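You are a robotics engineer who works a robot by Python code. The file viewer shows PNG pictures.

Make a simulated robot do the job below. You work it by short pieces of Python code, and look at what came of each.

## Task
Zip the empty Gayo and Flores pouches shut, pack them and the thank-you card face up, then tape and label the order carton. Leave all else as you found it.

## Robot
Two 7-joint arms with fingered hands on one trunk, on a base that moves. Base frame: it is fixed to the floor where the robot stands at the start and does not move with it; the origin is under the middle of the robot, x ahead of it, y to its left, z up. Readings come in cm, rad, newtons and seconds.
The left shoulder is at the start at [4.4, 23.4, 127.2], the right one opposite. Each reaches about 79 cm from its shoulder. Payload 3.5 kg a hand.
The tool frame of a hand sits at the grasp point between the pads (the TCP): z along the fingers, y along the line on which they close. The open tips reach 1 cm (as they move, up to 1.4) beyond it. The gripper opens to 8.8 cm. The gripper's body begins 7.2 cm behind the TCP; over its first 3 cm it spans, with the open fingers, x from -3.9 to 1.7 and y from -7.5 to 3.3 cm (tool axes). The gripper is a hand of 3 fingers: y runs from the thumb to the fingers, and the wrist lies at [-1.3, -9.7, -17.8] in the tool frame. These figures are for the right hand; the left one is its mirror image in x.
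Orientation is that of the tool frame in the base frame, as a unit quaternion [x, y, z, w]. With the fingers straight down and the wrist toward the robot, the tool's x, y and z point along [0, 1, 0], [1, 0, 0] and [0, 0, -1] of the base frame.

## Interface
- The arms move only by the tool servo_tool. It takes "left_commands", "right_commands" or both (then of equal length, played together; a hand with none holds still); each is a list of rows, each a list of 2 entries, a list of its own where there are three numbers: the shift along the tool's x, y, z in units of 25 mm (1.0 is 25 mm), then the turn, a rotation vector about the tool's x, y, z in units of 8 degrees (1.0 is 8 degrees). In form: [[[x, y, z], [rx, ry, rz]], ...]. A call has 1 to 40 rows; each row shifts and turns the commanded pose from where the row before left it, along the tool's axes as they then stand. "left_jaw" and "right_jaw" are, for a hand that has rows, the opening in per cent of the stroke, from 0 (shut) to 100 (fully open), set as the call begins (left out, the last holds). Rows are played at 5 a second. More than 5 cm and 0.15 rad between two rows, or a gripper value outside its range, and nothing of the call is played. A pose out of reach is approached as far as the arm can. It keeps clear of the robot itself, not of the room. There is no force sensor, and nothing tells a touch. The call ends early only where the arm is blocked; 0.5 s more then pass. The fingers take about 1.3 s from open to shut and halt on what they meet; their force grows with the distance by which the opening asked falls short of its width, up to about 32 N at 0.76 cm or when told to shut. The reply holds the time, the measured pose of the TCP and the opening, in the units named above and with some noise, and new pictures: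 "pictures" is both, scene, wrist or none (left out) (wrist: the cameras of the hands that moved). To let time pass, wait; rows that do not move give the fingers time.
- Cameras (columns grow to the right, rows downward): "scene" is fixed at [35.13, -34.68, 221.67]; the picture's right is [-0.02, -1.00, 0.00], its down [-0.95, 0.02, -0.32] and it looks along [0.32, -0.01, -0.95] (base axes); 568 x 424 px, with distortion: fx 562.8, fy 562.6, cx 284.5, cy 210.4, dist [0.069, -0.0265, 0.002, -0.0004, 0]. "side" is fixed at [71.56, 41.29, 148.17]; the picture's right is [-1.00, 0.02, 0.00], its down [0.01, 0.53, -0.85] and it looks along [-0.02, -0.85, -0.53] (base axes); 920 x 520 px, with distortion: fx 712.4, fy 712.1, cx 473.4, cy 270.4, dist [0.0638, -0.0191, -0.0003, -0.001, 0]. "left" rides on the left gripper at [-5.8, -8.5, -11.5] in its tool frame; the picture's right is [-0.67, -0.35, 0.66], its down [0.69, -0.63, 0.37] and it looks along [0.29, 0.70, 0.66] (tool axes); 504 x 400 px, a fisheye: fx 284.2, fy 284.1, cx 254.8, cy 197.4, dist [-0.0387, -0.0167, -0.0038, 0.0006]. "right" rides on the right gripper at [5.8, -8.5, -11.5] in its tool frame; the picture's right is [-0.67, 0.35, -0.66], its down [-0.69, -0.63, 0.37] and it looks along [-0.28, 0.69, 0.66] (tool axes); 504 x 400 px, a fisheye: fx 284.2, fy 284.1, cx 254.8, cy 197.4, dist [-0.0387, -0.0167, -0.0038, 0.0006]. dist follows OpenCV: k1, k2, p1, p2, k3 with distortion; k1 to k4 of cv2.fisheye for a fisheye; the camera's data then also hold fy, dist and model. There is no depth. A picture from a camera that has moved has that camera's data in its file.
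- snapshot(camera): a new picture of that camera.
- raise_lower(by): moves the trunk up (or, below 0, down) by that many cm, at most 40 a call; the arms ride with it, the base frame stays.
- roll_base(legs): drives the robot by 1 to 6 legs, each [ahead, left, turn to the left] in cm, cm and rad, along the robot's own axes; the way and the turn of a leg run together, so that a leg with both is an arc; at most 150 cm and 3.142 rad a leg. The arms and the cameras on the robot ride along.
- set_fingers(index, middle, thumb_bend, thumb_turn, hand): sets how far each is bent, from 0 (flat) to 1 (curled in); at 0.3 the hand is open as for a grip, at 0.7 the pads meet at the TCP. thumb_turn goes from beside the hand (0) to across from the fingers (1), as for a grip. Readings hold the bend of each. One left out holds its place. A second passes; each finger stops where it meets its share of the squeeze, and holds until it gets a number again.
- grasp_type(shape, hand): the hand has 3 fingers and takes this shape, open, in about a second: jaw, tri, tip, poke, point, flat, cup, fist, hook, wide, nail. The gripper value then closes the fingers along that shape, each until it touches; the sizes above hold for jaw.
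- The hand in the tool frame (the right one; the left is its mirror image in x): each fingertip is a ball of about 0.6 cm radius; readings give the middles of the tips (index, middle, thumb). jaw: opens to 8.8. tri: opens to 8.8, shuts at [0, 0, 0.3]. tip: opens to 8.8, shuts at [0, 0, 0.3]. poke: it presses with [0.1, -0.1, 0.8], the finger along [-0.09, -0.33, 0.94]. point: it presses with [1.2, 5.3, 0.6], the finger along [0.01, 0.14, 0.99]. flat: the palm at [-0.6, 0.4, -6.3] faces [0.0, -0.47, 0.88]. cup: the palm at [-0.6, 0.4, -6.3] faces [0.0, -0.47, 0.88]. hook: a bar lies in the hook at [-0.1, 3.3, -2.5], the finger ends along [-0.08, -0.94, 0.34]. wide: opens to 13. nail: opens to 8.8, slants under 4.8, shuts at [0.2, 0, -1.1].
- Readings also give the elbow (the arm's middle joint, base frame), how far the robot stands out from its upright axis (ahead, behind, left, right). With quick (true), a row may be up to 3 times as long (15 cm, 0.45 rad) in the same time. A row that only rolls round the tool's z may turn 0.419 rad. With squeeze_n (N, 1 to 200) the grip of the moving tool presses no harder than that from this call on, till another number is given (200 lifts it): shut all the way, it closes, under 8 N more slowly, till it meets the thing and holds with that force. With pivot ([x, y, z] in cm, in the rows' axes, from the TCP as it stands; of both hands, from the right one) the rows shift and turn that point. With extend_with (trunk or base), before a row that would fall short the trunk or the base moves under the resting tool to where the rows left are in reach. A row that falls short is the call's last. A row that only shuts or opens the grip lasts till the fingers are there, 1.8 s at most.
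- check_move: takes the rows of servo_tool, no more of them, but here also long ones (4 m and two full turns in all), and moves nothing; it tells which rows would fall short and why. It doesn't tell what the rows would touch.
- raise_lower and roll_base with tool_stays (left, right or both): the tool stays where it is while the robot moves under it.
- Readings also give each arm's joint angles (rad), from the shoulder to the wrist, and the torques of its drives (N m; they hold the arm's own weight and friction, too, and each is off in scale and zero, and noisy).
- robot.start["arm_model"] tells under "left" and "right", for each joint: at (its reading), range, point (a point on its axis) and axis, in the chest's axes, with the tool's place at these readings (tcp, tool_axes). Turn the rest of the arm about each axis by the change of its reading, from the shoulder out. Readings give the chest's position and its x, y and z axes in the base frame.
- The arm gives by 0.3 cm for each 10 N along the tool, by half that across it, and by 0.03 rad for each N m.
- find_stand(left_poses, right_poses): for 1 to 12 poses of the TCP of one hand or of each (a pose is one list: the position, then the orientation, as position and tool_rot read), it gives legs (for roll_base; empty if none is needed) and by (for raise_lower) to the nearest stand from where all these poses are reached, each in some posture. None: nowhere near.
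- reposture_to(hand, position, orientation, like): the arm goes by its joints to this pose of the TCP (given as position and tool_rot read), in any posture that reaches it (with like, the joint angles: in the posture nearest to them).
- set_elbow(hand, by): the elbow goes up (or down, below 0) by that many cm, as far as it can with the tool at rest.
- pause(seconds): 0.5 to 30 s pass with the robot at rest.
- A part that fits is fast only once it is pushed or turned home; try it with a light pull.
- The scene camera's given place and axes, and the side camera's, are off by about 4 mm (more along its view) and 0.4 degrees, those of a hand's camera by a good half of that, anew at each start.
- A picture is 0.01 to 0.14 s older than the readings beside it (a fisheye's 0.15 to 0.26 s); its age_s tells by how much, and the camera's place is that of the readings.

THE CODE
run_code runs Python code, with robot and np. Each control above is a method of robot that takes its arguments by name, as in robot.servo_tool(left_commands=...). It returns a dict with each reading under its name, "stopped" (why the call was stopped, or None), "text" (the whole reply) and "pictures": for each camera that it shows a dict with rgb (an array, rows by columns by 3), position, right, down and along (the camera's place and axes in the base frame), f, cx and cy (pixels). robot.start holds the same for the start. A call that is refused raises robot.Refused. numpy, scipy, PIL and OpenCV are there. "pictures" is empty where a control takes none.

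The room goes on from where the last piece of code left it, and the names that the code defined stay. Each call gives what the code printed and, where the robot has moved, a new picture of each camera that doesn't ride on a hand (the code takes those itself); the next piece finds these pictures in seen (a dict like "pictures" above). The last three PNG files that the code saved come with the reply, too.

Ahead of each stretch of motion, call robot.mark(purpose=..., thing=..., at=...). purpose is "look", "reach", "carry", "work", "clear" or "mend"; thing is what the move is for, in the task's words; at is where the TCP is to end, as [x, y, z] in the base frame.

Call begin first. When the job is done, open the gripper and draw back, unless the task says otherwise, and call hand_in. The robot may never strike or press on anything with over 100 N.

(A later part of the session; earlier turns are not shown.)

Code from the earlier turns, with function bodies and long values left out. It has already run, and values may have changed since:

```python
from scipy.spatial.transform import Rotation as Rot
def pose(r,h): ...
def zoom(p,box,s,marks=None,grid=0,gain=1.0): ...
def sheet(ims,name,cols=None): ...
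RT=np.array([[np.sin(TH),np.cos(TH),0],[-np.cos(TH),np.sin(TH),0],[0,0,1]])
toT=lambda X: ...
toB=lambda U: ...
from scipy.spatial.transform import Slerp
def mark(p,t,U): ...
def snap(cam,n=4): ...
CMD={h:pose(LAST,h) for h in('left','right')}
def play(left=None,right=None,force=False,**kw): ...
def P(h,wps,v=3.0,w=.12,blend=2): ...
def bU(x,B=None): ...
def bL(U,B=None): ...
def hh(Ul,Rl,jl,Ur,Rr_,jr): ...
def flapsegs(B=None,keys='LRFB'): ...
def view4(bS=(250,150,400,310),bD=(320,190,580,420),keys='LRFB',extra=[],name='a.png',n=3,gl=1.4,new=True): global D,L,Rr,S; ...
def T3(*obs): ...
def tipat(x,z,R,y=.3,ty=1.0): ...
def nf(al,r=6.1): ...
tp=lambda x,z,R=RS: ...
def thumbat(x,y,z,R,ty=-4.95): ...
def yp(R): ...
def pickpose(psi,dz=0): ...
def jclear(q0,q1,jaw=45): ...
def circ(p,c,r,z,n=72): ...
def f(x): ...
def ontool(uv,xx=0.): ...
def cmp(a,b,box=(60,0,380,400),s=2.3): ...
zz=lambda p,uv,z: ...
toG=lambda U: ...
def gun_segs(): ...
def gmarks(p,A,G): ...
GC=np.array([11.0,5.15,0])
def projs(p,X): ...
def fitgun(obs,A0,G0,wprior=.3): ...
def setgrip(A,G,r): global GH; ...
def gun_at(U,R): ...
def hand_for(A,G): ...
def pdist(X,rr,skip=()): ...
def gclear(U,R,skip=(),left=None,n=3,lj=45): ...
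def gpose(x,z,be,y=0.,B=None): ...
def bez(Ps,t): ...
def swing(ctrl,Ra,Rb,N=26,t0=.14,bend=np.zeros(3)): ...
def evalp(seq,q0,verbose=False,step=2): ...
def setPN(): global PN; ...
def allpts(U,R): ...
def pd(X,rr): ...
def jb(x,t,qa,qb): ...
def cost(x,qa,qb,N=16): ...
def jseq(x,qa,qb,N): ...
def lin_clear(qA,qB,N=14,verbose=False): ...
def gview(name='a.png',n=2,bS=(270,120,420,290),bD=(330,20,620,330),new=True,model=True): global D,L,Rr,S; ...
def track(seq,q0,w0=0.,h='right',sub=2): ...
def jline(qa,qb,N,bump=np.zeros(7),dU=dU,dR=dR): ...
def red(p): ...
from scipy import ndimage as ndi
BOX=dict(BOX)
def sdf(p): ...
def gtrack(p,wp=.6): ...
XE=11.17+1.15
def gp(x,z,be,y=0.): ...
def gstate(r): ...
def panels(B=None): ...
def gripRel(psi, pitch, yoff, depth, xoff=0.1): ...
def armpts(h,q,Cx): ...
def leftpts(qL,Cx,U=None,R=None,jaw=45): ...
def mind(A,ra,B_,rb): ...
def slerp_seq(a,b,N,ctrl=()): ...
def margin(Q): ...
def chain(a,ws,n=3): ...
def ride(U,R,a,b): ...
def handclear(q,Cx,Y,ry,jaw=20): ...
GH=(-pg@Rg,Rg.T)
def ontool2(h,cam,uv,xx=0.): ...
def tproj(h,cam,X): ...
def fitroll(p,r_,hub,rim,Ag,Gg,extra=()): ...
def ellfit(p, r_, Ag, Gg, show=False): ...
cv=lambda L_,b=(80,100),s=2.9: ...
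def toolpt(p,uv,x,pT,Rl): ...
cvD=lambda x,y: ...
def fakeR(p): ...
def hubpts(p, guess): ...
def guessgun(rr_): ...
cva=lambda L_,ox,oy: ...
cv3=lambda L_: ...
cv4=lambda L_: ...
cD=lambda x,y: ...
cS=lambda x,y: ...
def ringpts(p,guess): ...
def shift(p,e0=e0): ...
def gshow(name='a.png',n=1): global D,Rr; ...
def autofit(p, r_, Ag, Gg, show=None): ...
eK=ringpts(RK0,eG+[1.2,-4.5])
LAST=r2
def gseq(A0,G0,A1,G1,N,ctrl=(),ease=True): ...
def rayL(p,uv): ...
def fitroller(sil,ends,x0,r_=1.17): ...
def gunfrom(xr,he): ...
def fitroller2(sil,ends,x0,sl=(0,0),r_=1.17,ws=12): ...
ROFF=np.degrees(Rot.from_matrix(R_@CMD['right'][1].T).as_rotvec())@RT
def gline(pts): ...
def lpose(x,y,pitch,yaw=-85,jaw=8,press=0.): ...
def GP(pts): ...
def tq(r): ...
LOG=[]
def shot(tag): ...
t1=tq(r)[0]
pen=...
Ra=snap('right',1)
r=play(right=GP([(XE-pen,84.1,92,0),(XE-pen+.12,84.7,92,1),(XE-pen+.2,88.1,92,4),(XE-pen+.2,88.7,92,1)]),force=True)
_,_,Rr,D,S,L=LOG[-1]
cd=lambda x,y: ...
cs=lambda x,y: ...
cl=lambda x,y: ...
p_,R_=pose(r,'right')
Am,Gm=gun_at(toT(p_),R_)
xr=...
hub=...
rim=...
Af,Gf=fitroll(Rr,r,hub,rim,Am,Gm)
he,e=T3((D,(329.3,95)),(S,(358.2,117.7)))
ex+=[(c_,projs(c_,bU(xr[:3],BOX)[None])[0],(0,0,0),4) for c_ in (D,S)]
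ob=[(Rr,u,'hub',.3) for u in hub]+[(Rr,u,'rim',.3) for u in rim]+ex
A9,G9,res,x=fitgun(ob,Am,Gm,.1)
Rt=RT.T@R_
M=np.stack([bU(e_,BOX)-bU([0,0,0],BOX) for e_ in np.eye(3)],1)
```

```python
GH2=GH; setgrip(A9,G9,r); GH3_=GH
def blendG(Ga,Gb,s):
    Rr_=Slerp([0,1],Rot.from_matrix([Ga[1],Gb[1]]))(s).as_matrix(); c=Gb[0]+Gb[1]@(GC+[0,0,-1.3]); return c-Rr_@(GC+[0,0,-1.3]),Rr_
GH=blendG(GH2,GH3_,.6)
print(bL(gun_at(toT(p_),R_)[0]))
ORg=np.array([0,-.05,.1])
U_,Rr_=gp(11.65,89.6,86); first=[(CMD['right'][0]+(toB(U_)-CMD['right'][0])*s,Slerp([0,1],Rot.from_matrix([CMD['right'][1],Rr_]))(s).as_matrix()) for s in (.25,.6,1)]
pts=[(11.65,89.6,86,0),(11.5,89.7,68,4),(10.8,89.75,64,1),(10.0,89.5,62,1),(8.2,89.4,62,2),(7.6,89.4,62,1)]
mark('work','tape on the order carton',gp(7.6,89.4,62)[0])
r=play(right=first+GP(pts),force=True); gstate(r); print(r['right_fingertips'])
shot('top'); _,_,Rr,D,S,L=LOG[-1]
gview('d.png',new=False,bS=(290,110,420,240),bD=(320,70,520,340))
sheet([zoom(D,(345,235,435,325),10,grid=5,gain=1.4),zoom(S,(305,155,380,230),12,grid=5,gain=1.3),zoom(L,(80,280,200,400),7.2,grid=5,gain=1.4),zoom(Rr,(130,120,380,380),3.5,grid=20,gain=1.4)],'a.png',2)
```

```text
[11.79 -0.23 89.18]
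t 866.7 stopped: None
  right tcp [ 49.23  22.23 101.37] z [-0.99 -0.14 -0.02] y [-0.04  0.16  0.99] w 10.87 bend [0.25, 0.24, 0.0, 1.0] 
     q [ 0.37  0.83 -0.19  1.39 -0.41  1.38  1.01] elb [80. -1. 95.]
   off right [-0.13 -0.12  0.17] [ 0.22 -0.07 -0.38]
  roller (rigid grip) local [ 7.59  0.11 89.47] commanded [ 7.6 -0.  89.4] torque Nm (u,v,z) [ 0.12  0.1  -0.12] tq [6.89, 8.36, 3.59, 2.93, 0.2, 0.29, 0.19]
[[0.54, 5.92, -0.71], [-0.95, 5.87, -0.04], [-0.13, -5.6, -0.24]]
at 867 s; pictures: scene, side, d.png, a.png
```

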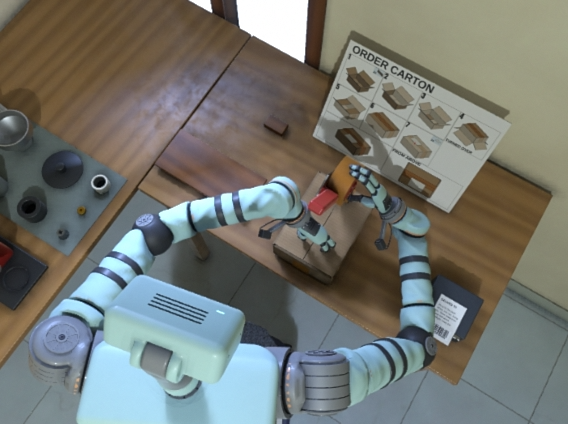

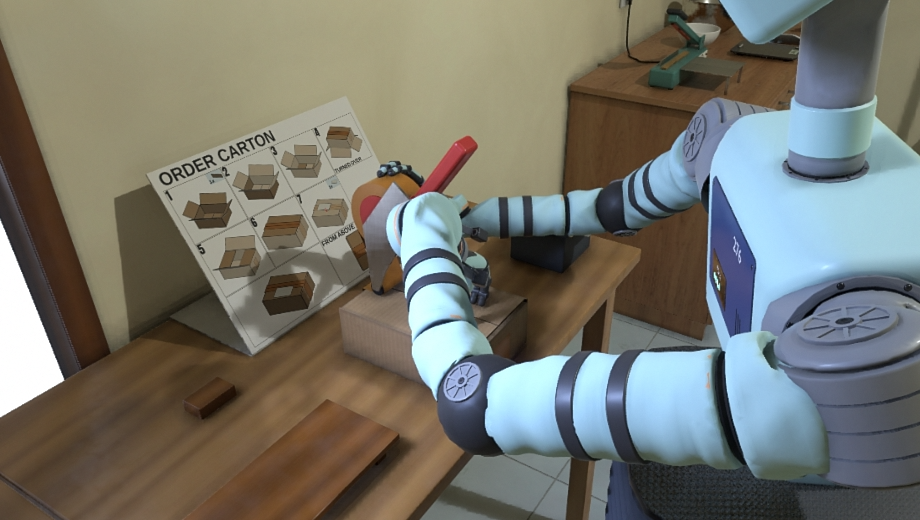

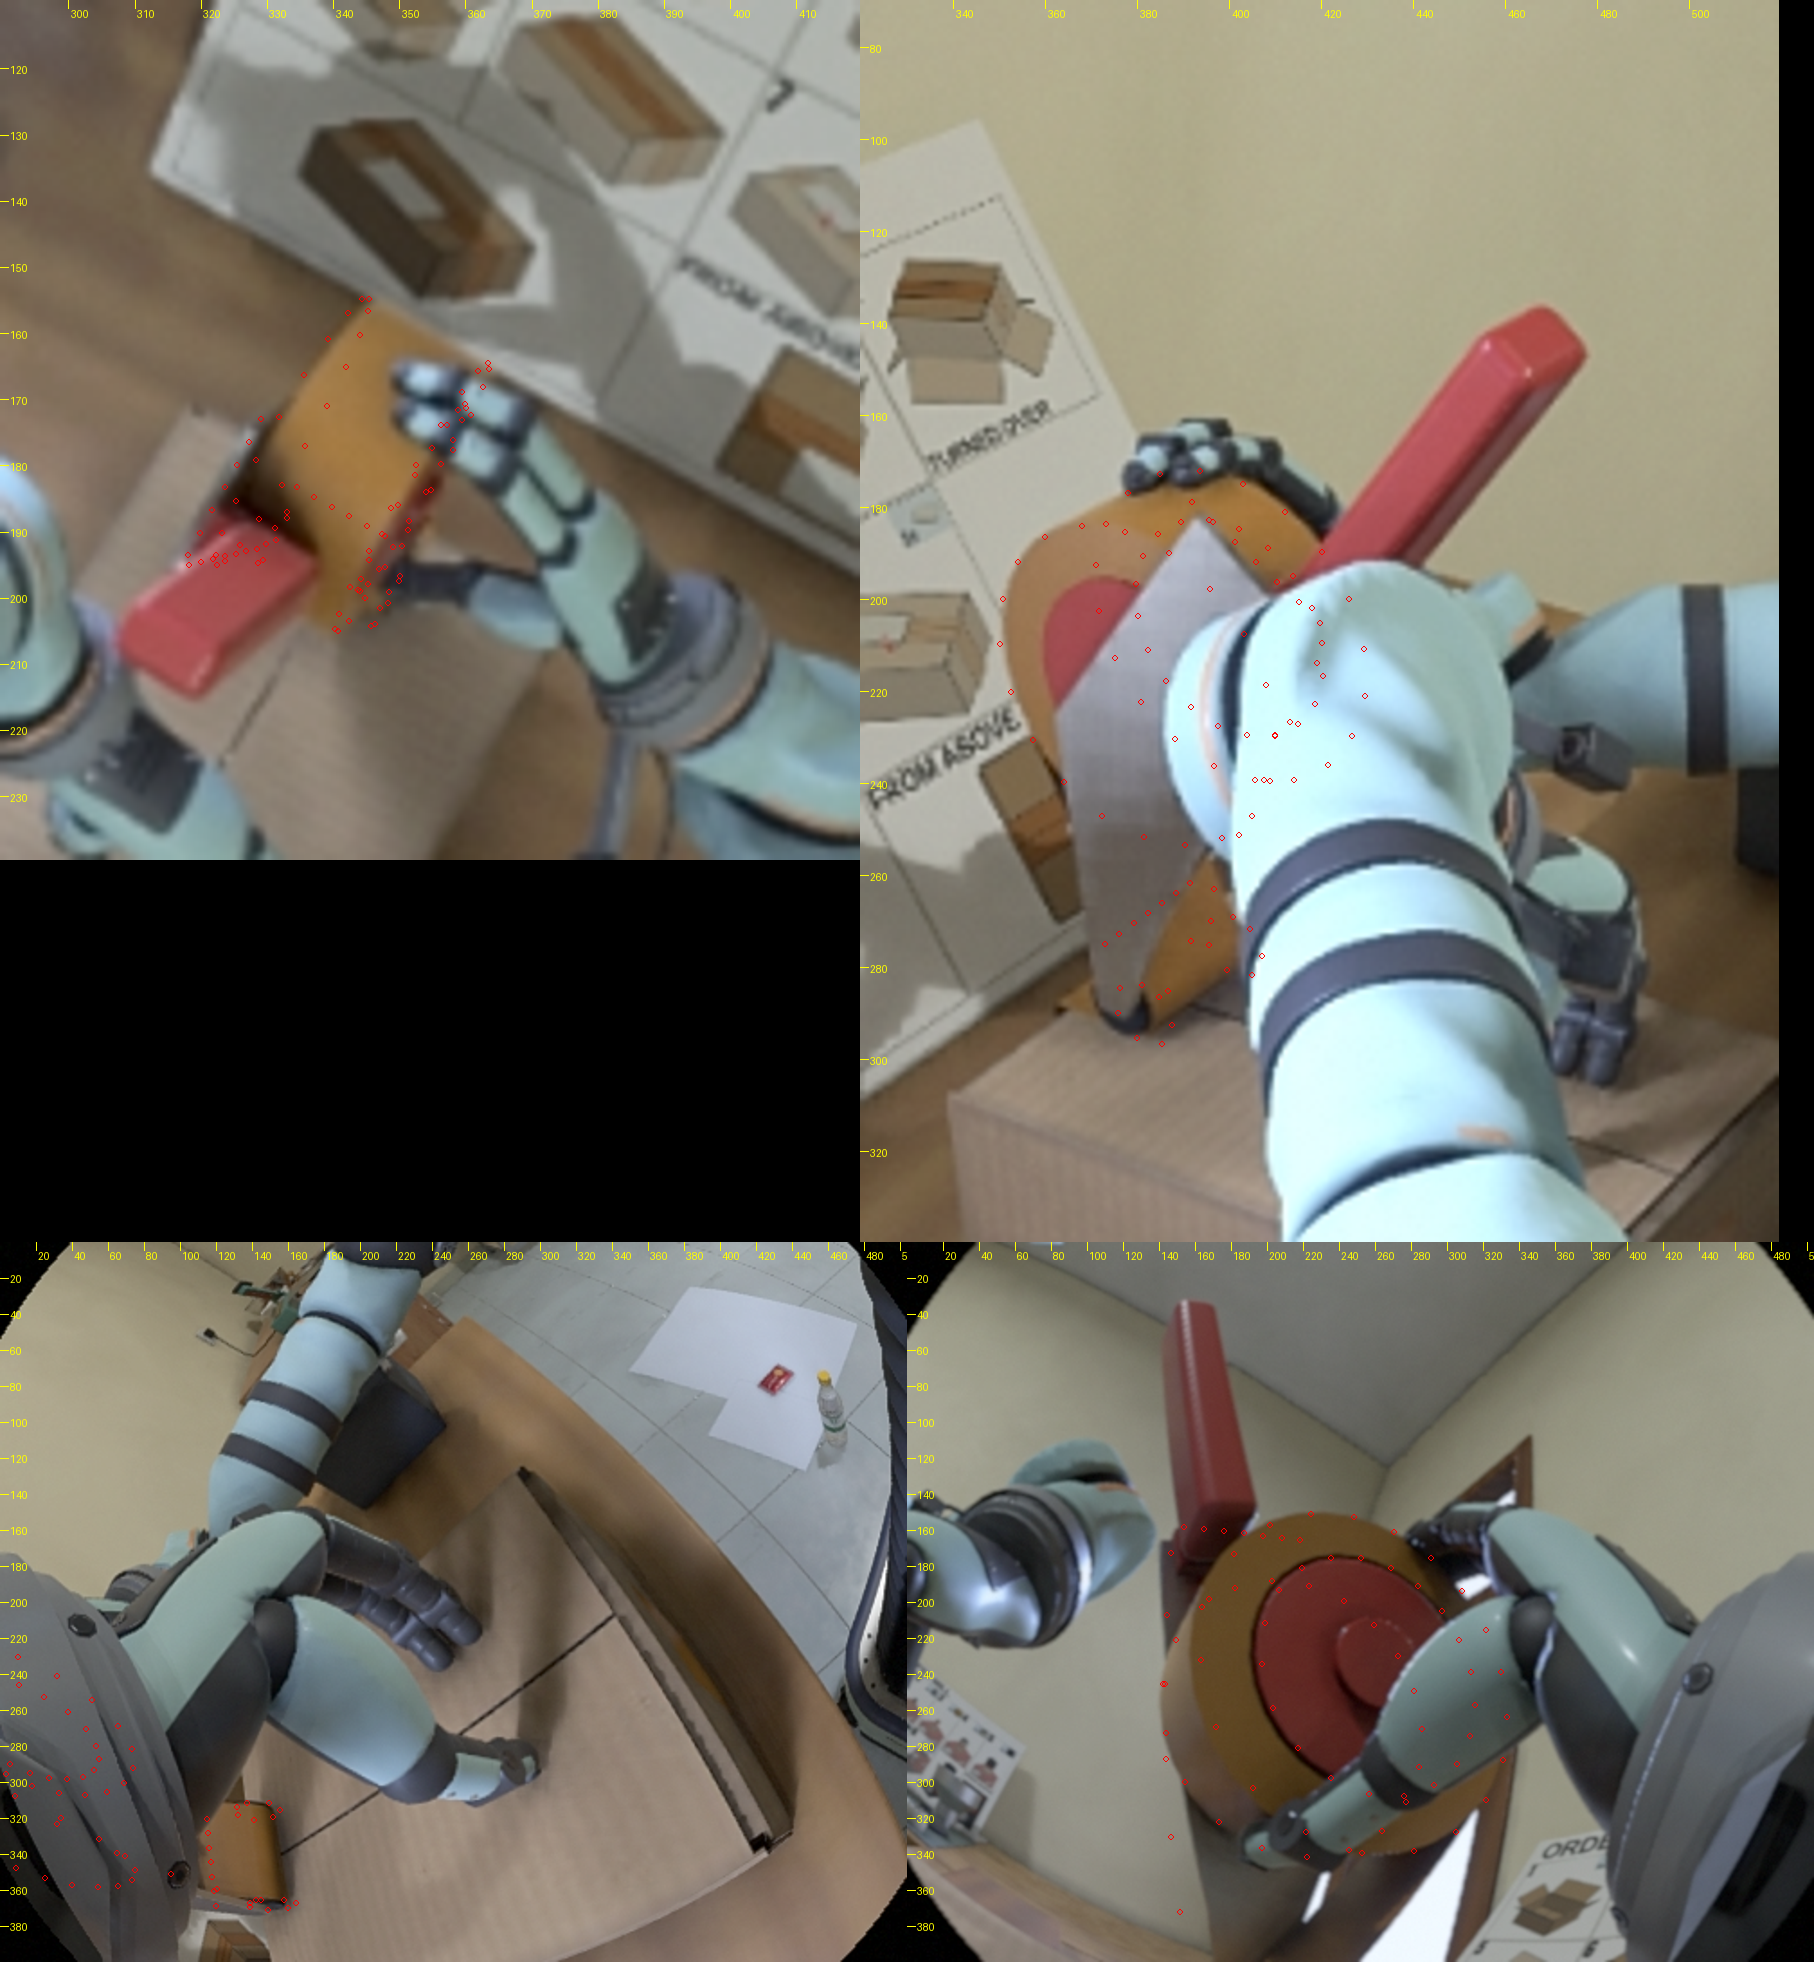

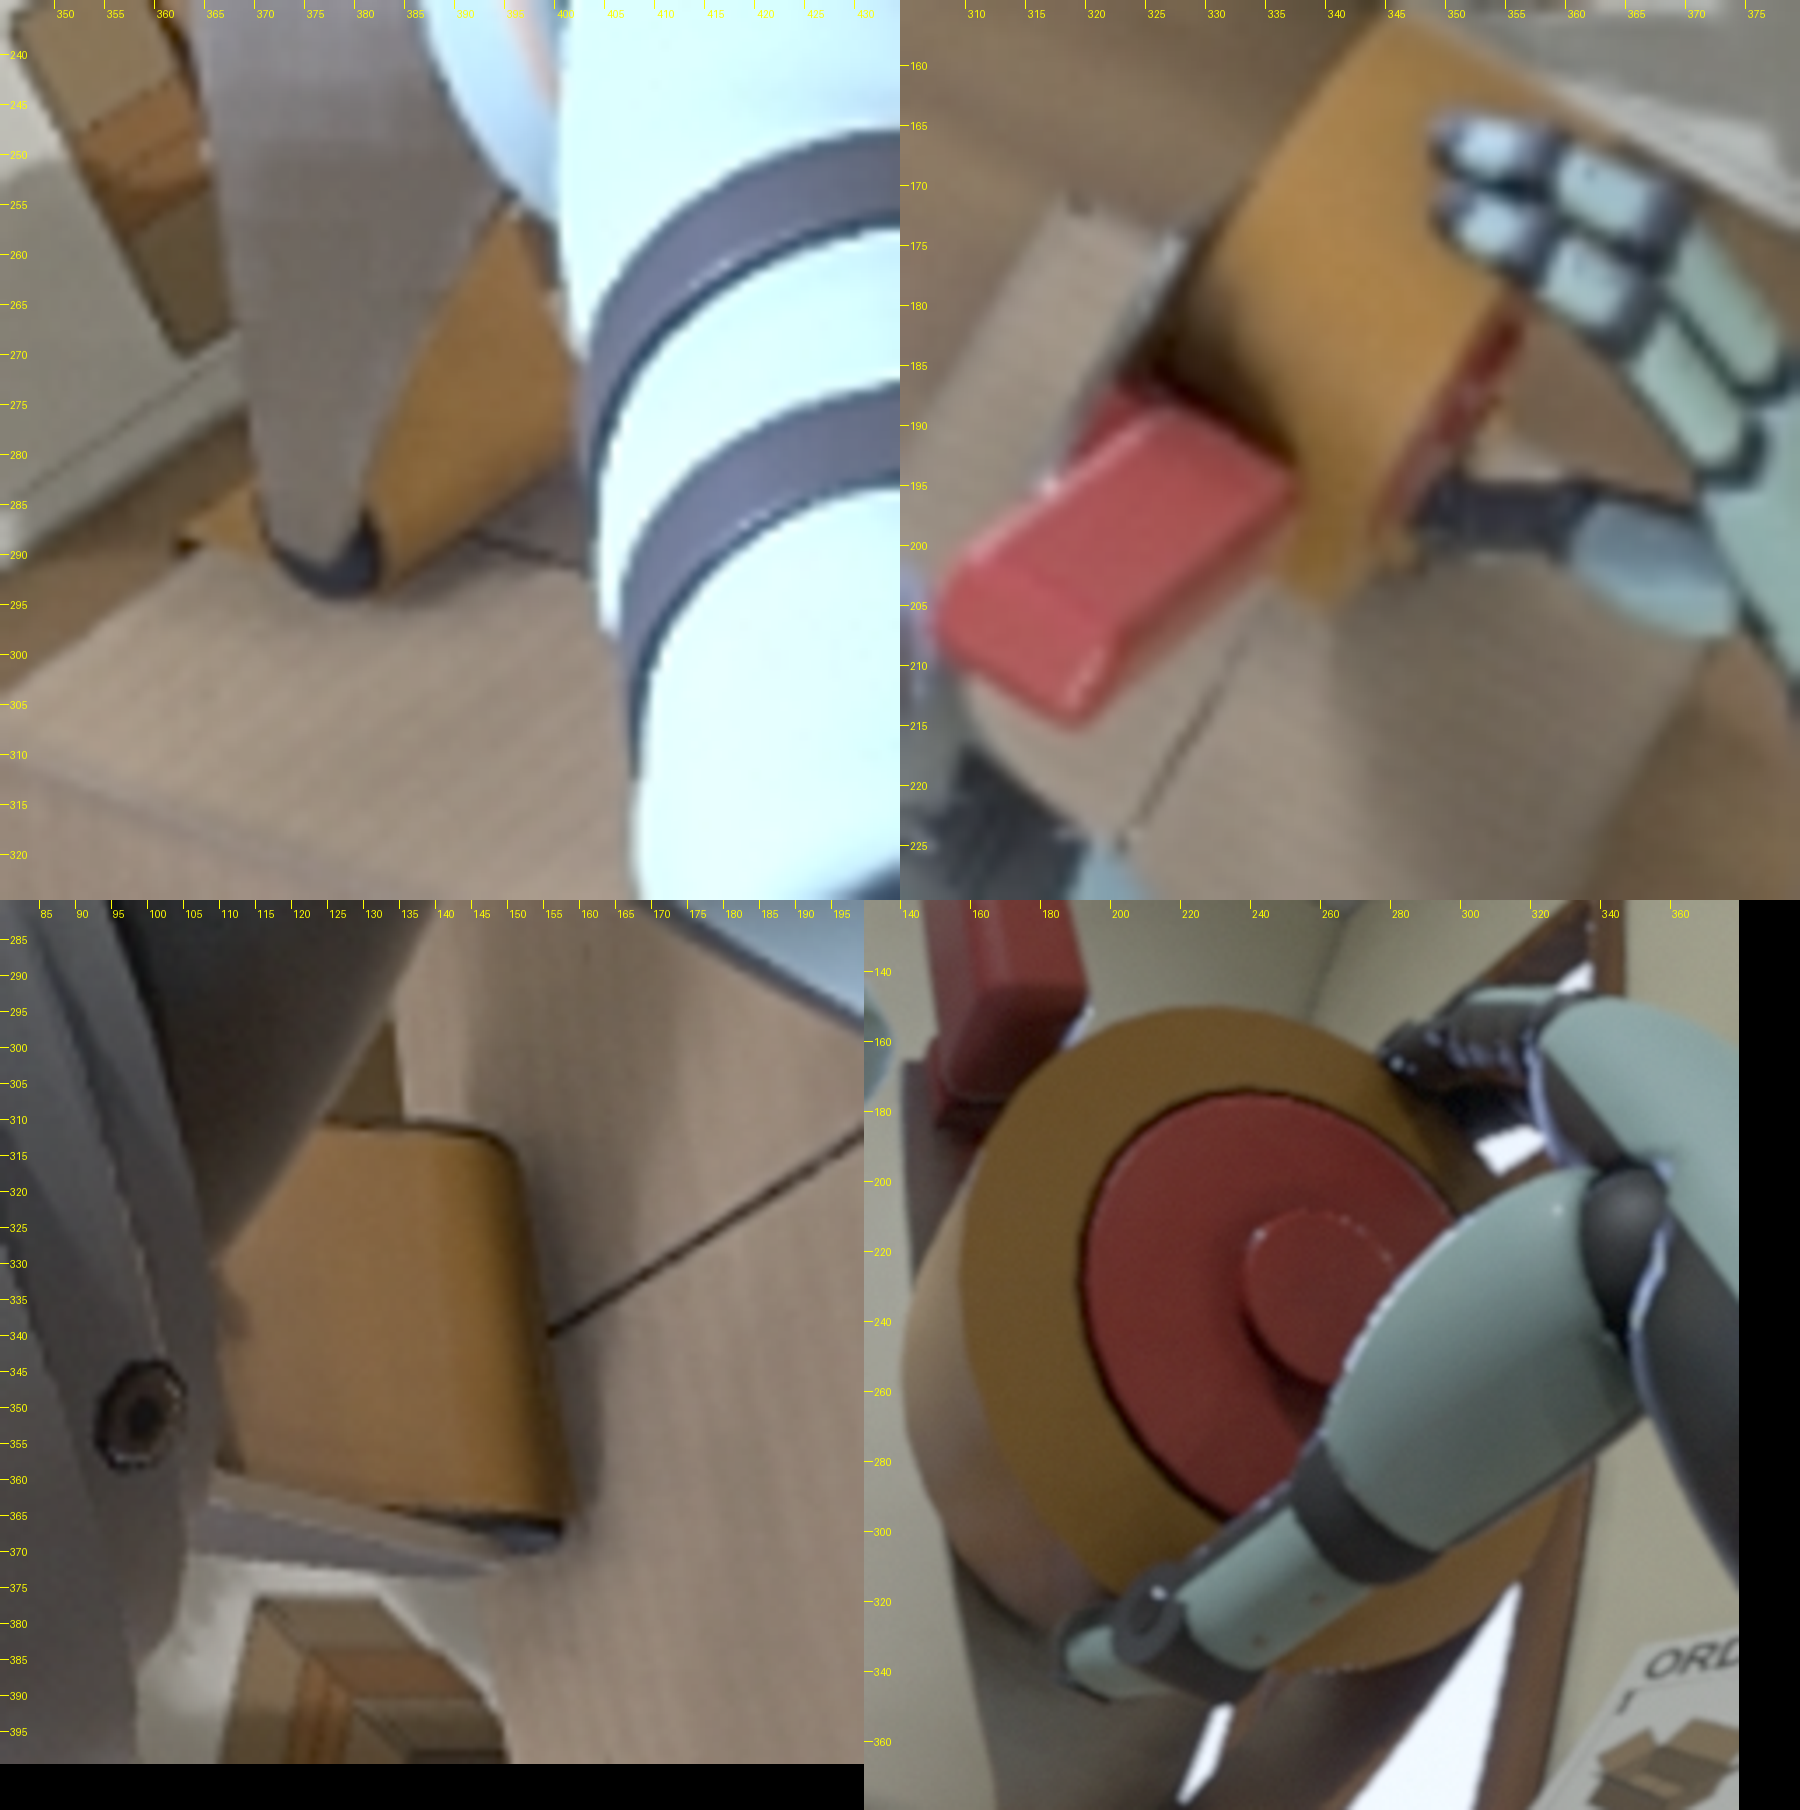

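```python
cd=lambda x,y:(345+(x+.5)/10-.5,235+(y+.5)/10-.5); cs=lambda x,y:(305+(x-900+.5)/12-.5,155+(y+.5)/12-.5); cl=lambda x,y:(80+(x+.5)/7.2-.5,280+(y-900+.5)/7.2-.5)
p_,R_=pose(r,'right'); Am,Gm=gun_at(toT(p_),R_)
xr=fitroller2([(D,cd(400,587),1),(D,cd(480,530),1),(D,cd(562,468),1),(D,cd(335,600),.0),(L,cl(519,1165),1),(L,cl(545,1330),1),(L,cl(573,1505),1),(S,cs(1385,578),.3)],
 [(L,cl(508,1140),-2.5,.7),(L,cl(565,1530),2.5,.7),(D,cd(345,600),2.5,.5)],bL(Am),(0,0),ws=4)
cv5=lambda L_:[(130+(x-864+.5)/3.5-.5,120+(y-900+.5)/3.5-.5) for x,y in L_]
hub=hubpts(Rr,cv5([(1082,1280),(1092,1200),(1128,1135),(1185,1098),(1250,1088),(1320,1105),(1390,1150),(1450,1210),(1100,1370),(1150,1460),(1215,1520)]))
rim=cv5([(961,1270),(972,1170),(1015,1095),(1080,1042),(1150,1014),(1225,1006),(1300,1018),(1375,1050),(975,1390),(1025,1510),(1085,1585),(1330,1670),(1420,1655),(1510,1590),(1560,1500)])
Af,Gf=fitroll(Rr,r,hub,rim,Am,Gm)
hD,hS=(320+(1530-860)/4.6,70+348/4.6),cs(1030,645)
he,e=T3((D,hD),(S,hS)); print('handle end',he,e)
ex=[(D,(320+(1197-860)/4.6,70+518/4.6),'pc2',1.5),(D,hD,(29.3,.55,0),2),(S,hS,(29.3,.55,0),2)]
ex+=[(c_,projs(c_,bU(xr[:3],BOX)[None])[0],(0,0,0),4) for c_ in (D,S)]
ob=[(Rr,u,'hub',.3) for u in hub]+[(Rr,u,'rim',.3) for u in rim]+ex
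A9,G9,res,x=fitgun(ob,Am,Gm,.1); print(bL(A9),res)
Rt=RT.T@R_; print('turn in the hand, tool axes (deg)',np.degrees(Rot.from_matrix(Rt.T@G9@GH2[1].T).as_rotvec()).round(1),'by hand cam only',np.degrees(Rot.from_matrix(Rt.T@Gf@GH2[1].T).as_rotvec()).round(1))
print('centre in tool: before',(GH[0]+GH[1]@(GC+[0,0,-1.3])).round(2),'now',((A9+G9@(GC+[0,0,-1.3])-toT(p_))@Rt).round(2))
print('gun axes in carton frame\n',(M.T@G9).round(3))
```

```text
roller [ 8.37 -0.16 89.38] axis slope x,z (deg) [ 1.7 -0.8] [ 0.01  0.05  0.04 -0.   -0.05 -0.03 -0.07  0.1  -0.18 -0.01  0.26  0.12 -0.06]
face centre [ 0.23  0.07 -1.34] axis [-0.16  0.06  0.98] rim at thumb [ 0.18 -5.22 -1.05] at fingers [ 0.28  5.37 -1.62] rms 1.24
handle end [ -6.4   0.5 114.7] [0.8, 0.5]
[ 8.27 -0.08 89.43] [-0.6 -0.8 -0.6 -0.3 -0.2  0.2  0.5  0.8 -0.5 -0.2  0.3 -0.8 -1.3 -1.1 -0.6 -0.3 -0.3 -0.3 -0.2 -1.  -1.4 -1.6  0.5  0.6  1.1  1.3  0.2 -1.8  1.6  1.1 -2.2 -1.   0.8  0.6 -1.8  0.4]
turn in the hand, tool axes (deg) [ 0.2 -8.4 -2.3] by hand cam only [-0.6 -7.2 -0.1]
centre in tool: before [-0.12  0.24 -0.31] now [-0.07  0.14 -0.44]
gun axes in carton frame
 [[-0.52  0.85  0.06]
 [ 0.03 -0.05  1.  ]
 [ 0.85  0.52  0.  ]]
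at 867 s; pictures: none, as the robot has not moved
```

```python
GH=blendG(GH2,GH3_,.6); L0=L; r0_=r
r=play(right=GP([(7.6,89.4,62,0),(7.6,89.08,62,2)]),force=True,quiet=True); gstate(r); print(r['right_fingertips'],(pose(r,'right')[0]-CMD['right'][0])@RT,(pose(r,'left')[0]-CMD['left'][0])@RT)
L=snap('left',1); Rr=snap('right',1); D=snap('side',1)
def edgeL(p,v,u0):
    g=ndi.gaussian_filter(p['rgb'].astype(float)[...,2],.7); t=np.linspace(u0-8,u0+8,161); y=ndi.map_coordinates(g,[np.full_like(t,v),t],order=3); return t[5+np.argmax(y[10:]-y[:-10])]
print([round(edgeL(L,v,u)-edgeL(L0,v,u),2) for v,u in [(320,152.5),(330,154),(348,157),(358,158.5)]])
print(projs(L,[bU([8.3,0,89.4],BOX),bU([8.3,0,89.1],BOX)]))
sheet([zoom(x,(110,290,180,385),9,grid=5,gain=1.5) for x in (L0,L)]+[zoom(x,(355,265,410,305),11,grid=5,gain=1.4) for x in (LOG[-1][3],D)],'a.png',2)
```

```text
roller (rigid grip) local [ 7.49  0.04 89.42] commanded [ 7.6  -0.   89.08] torque Nm (u,v,z) [ 0.13  0.2  -0.17] tq [4.8, 8.21, 1.78, 1.01, -0.77, -0.73, 0.11]
[[0.54, 5.96, -0.7], [-0.88, 6.01, -0.1], [0.12, -5.56, -0.21]] [-0.03 -0.22  0.44] [ 0.   -0.15  0.31]
[np.float64(0.2), np.float64(-0.2), np.float64(-0.4), np.float64(0.1)]
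[[142.87 341.65]
 [145.89 342.04]]
at 871 s; pictures: scene, side, a.png
```

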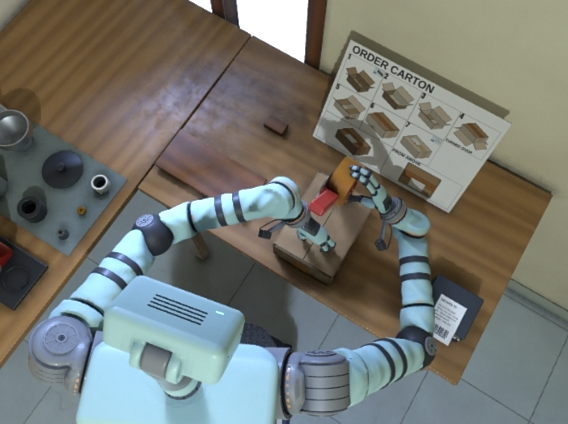

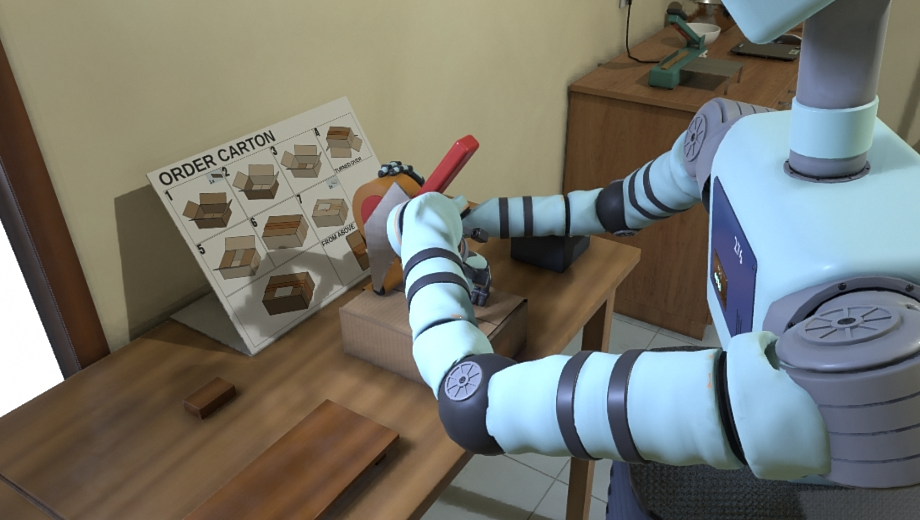

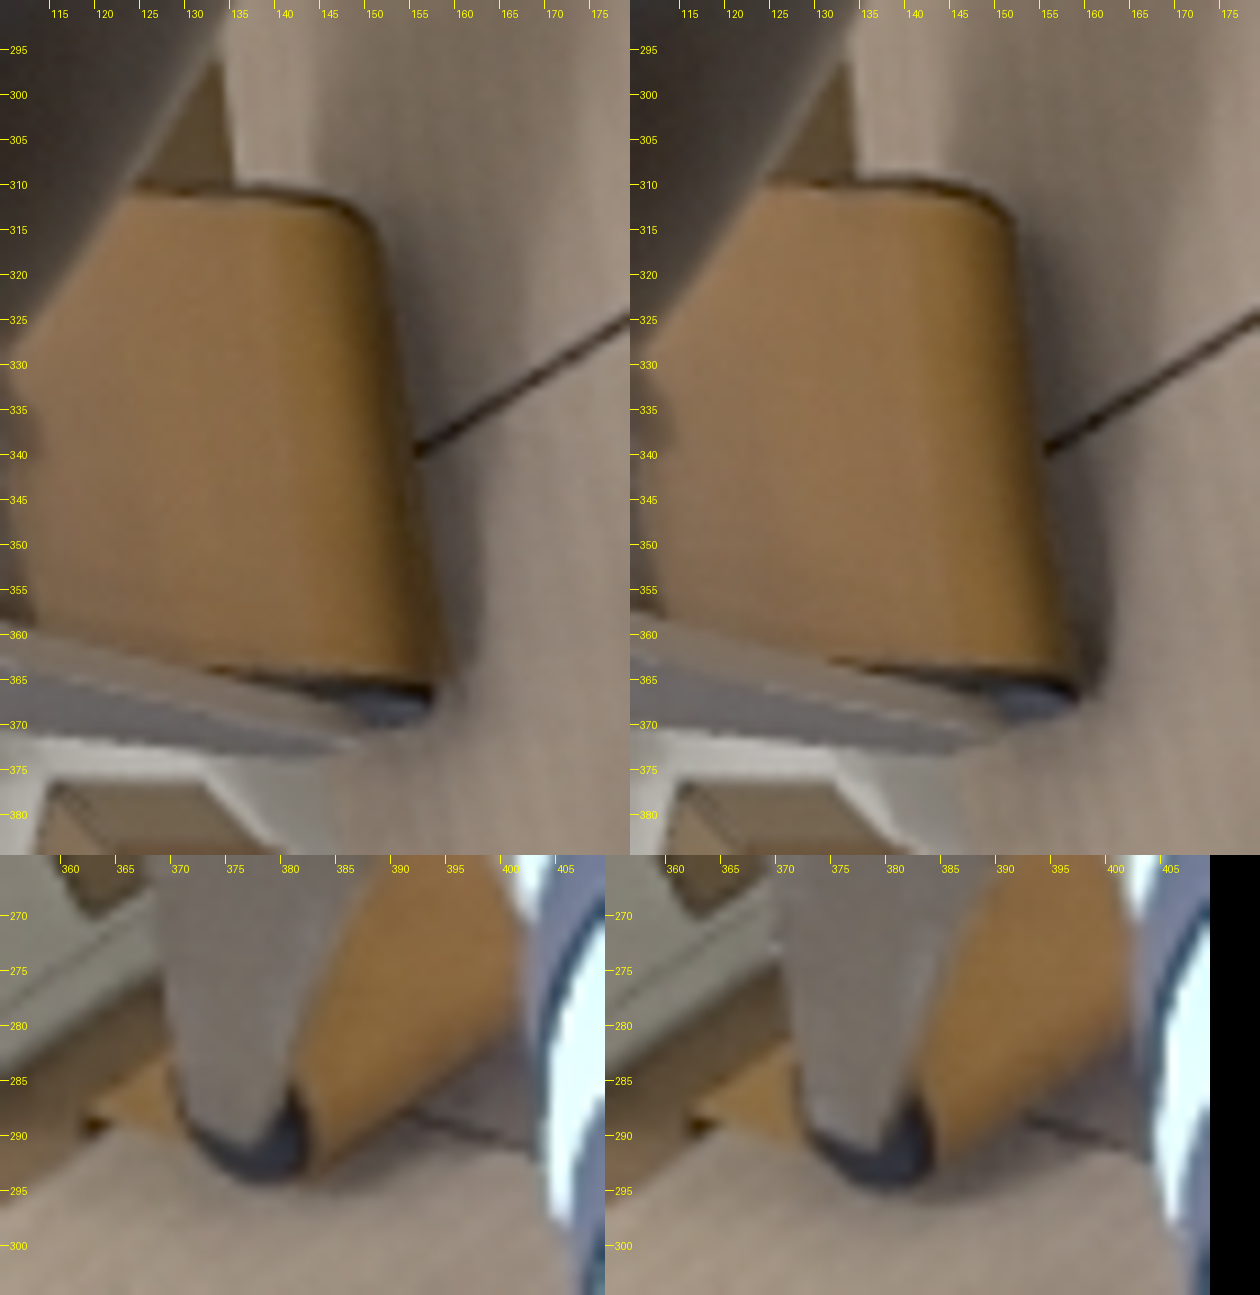

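```python
UL2,RL2=lpose(-6,6.5,55,press=.42); UL=toT(CMD['left'][0])
pl=P('left',[(UL+[0,0,1.6],CMD['left'][1],1.6),(UL2+[0,0,1.3],RL2,2.5),(UL2+[0,0,.45],RL2,.9),(UL2,RL2,.3)],w=.13,blend=1)
mark('work','order carton (hold it while taping)',UL2)
r=play(left=pl,right=GP([(7.6,89.08,62,0),(7.6,89.2,62,1)]),lj=8,force=True); gstate(r)
mark('work','tape on the order carton',gp(-9.3,88.9,45)[0])
if not r['stopped']:
    r=play(right=GP([(7.6,89.2,62,0),(7.1,89.2,61,1),(4,89.1,54,3),(0,88.95,48,3),(-8.6,88.9,45,6),(-9.3,88.9,45,1)]),force=True); gstate(r); print(r['right_fingertips'])
shot('near'); _,_,Rr,D,S,L=LOG[-1]
gview('d.png',new=False,bS=(250,160,390,300),bD=(330,130,620,390))
```

```text
t 873.4 stopped: None
  left tcp [42.52  9.45 89.74] z [ 0.57  0.05 -0.82] y [0.82 0.07 0.57] w 0.65 bend [0.67, 0.67, 0.66, 1.0] 
     q [ 0.96  0.11 -0.66  1.25  2.13 -1.4  -0.79] elb [ 15. -18.  96.]
  right tcp [ 49.22  22.18 101.24] z [-0.99 -0.14 -0.02] y [-0.04  0.16  0.99] w 10.93 bend [0.24, 0.23, 0.0, 1.0] 
     q [ 0.37  0.83 -0.19  1.38 -0.41  1.39  1.01] elb [80. -1. 95.]
   off left [-0.07 -0.03  0.27] [-0.19  0.28  0.07]
   off right [-0.15 -0.16  0.24] [ 0.14 -0.09 -0.3 ]
  roller (rigid grip) local [ 7.52  0.12 89.34] commanded [ 7.6 -0.  89.2] torque Nm (u,v,z) [ 0.08  0.09 -0.07] tq [6.17, 8.08, 2.57, 1.83, -0.24, -0.19, 0.15]
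t 876.7 stopped: None
  right tcp [ 49.47   1.91 100.09] z [-0.99 -0.14 -0.06] y [-0.03 -0.15  0.99] w 10.91 bend [0.24, 0.24, 0.0, 1.0] 
     q [-0.13  0.8  -0.11  2.06 -0.53  1.26  0.7 ] elb [ 87. -14.  93.]
   off right [-0.1  -0.09  0.14] [ 1.18  0.03 -0.05]
  roller (rigid grip) local [-9.11  0.1  89.03] commanded [-9.3 -0.  88.9] torque Nm (u,v,z) [0.68 0.15 0.07] tq [0.83, 6.86, 2.0, 2.17, 0.05, -0.02, 0.56]
[[0.43, 5.99, -0.56], [-1.1, 5.99, -0.13], [0.16, -5.57, -0.25]]
at 877 s; pictures: scene, side, d.png
```

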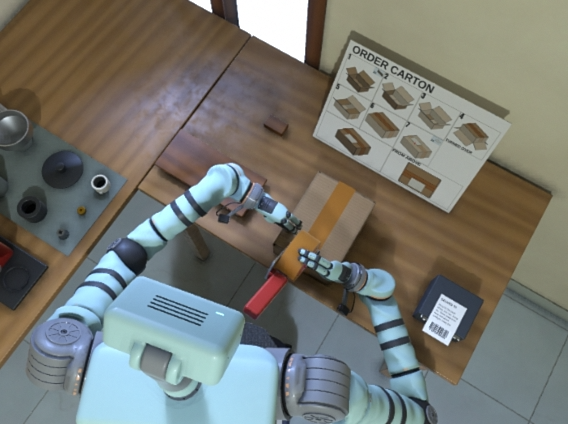

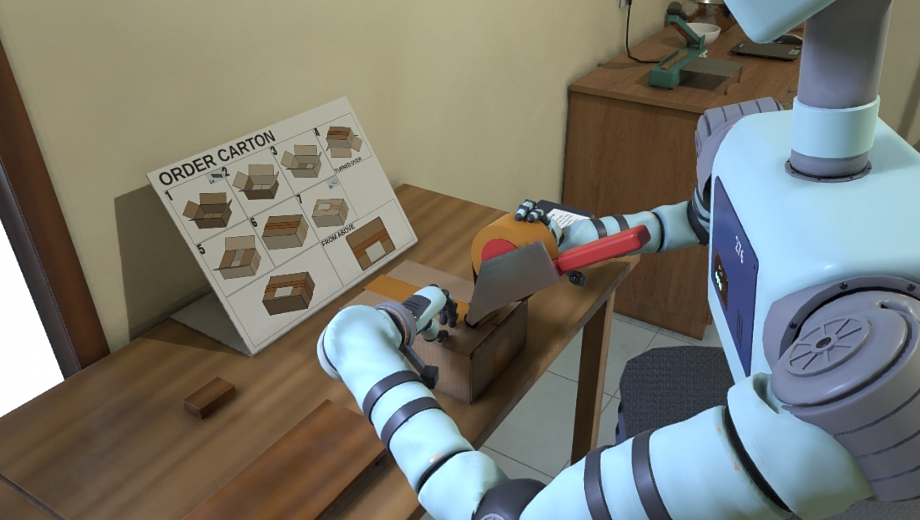

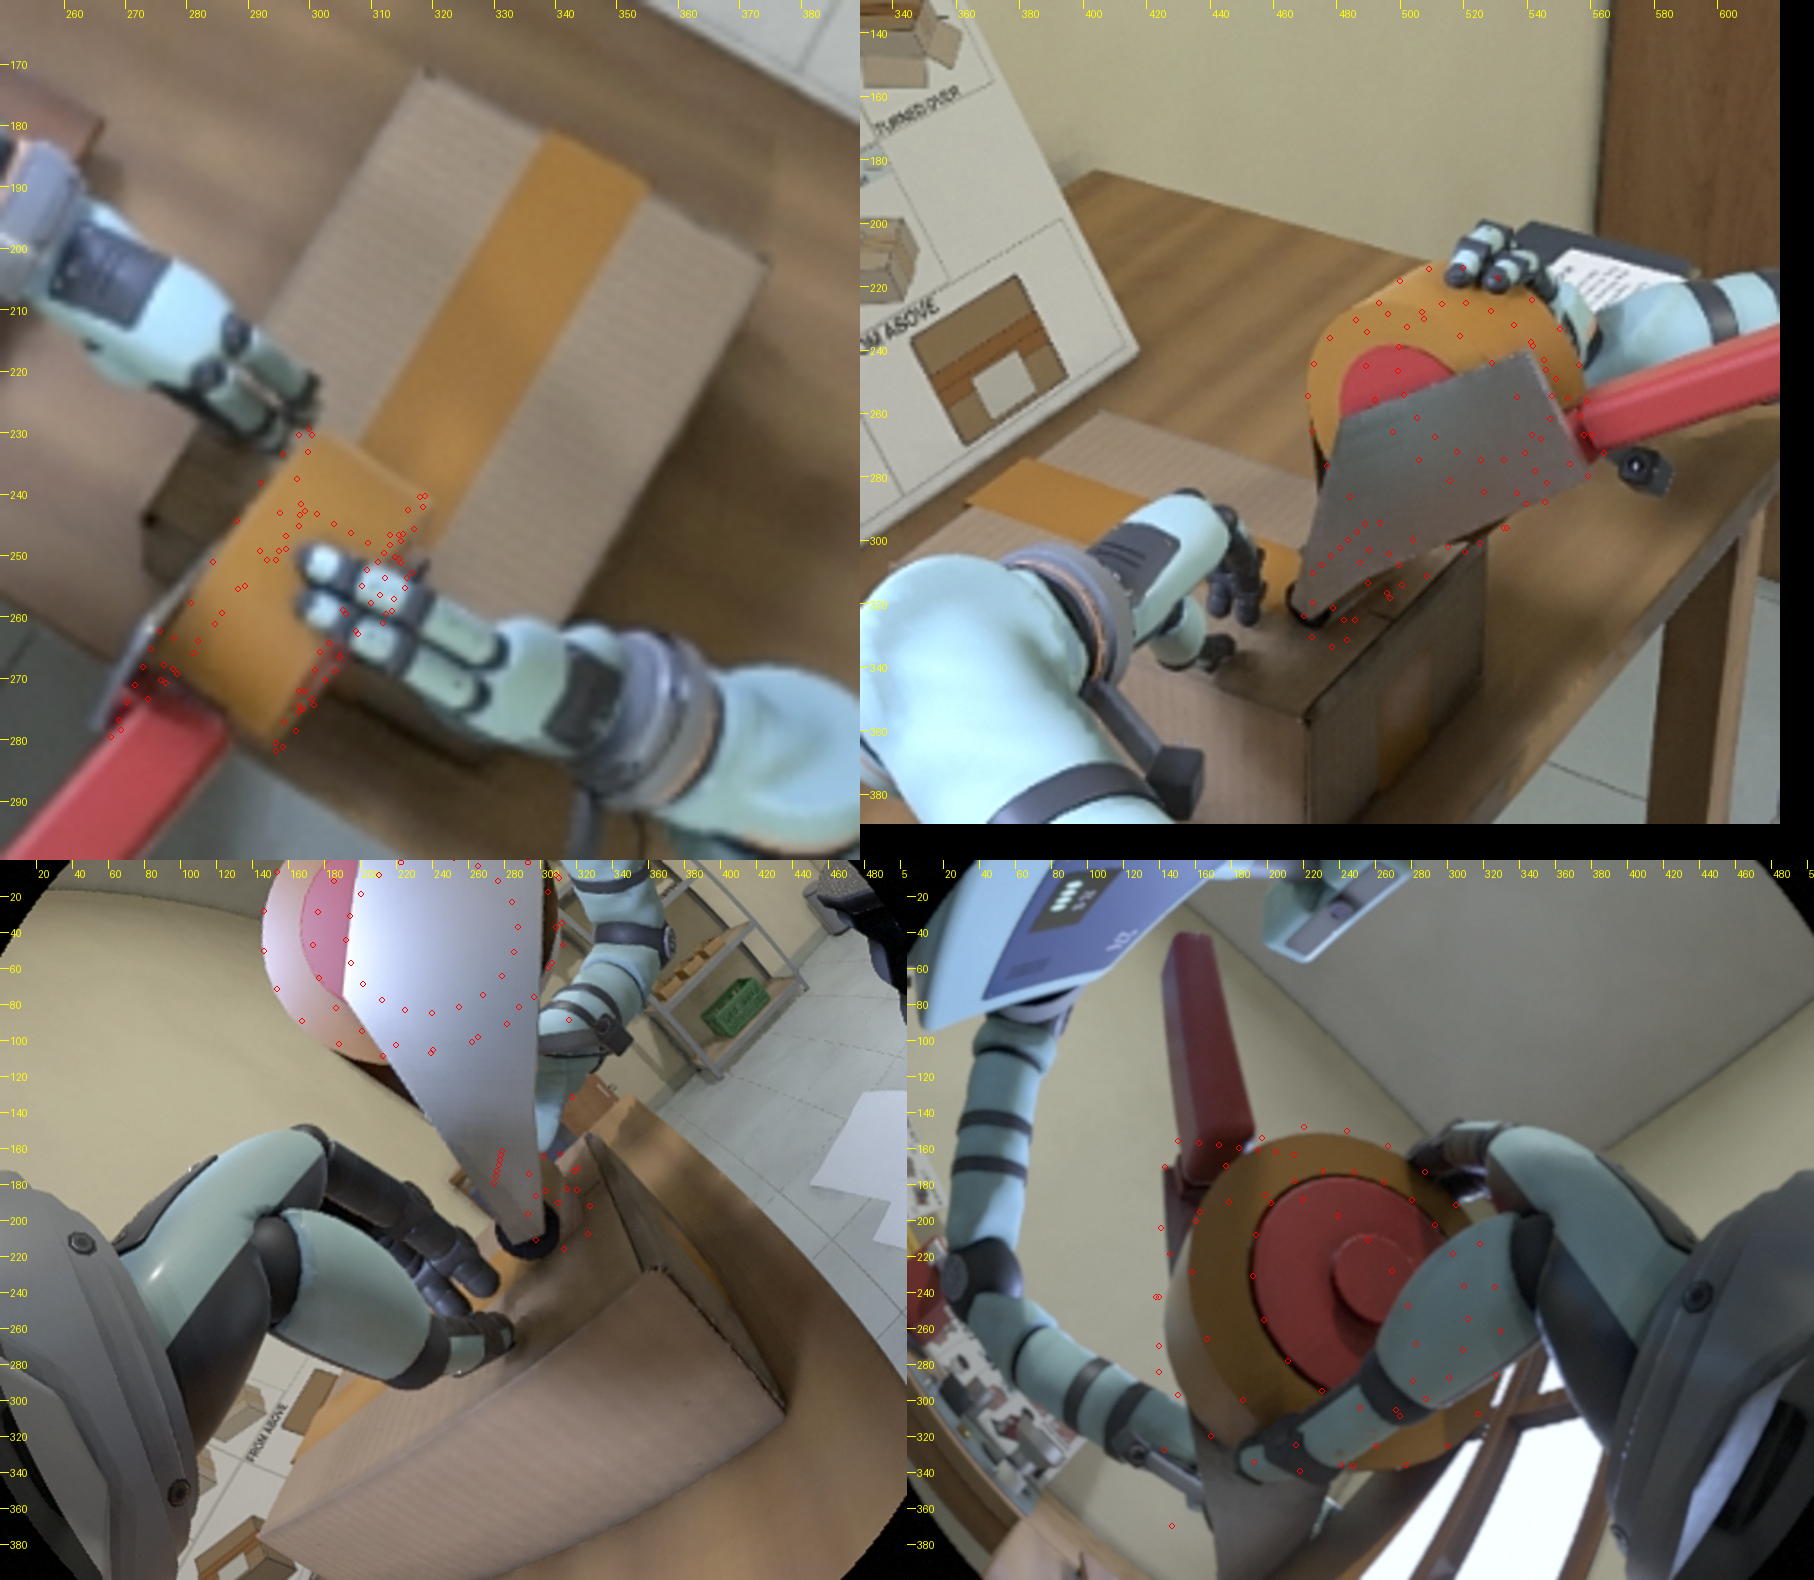

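```python
sheet([zoom(D,(440,270,560,400),7,grid=10,gain=1.7),zoom(L,(250,130,450,330),4.5,grid=10,gain=1.8),zoom(D,(520,200,680,300),5.3,grid=10,gain=1.3),zoom(S,(235,245,315,325),6.6,grid=10,gain=1.3)],'a.png',2)
zoom(Rr,(130,120,380,380),3.5,grid=20,gain=1.6).save('b.png')
```

```text
at 877 s; pictures: a.png, b.png
```

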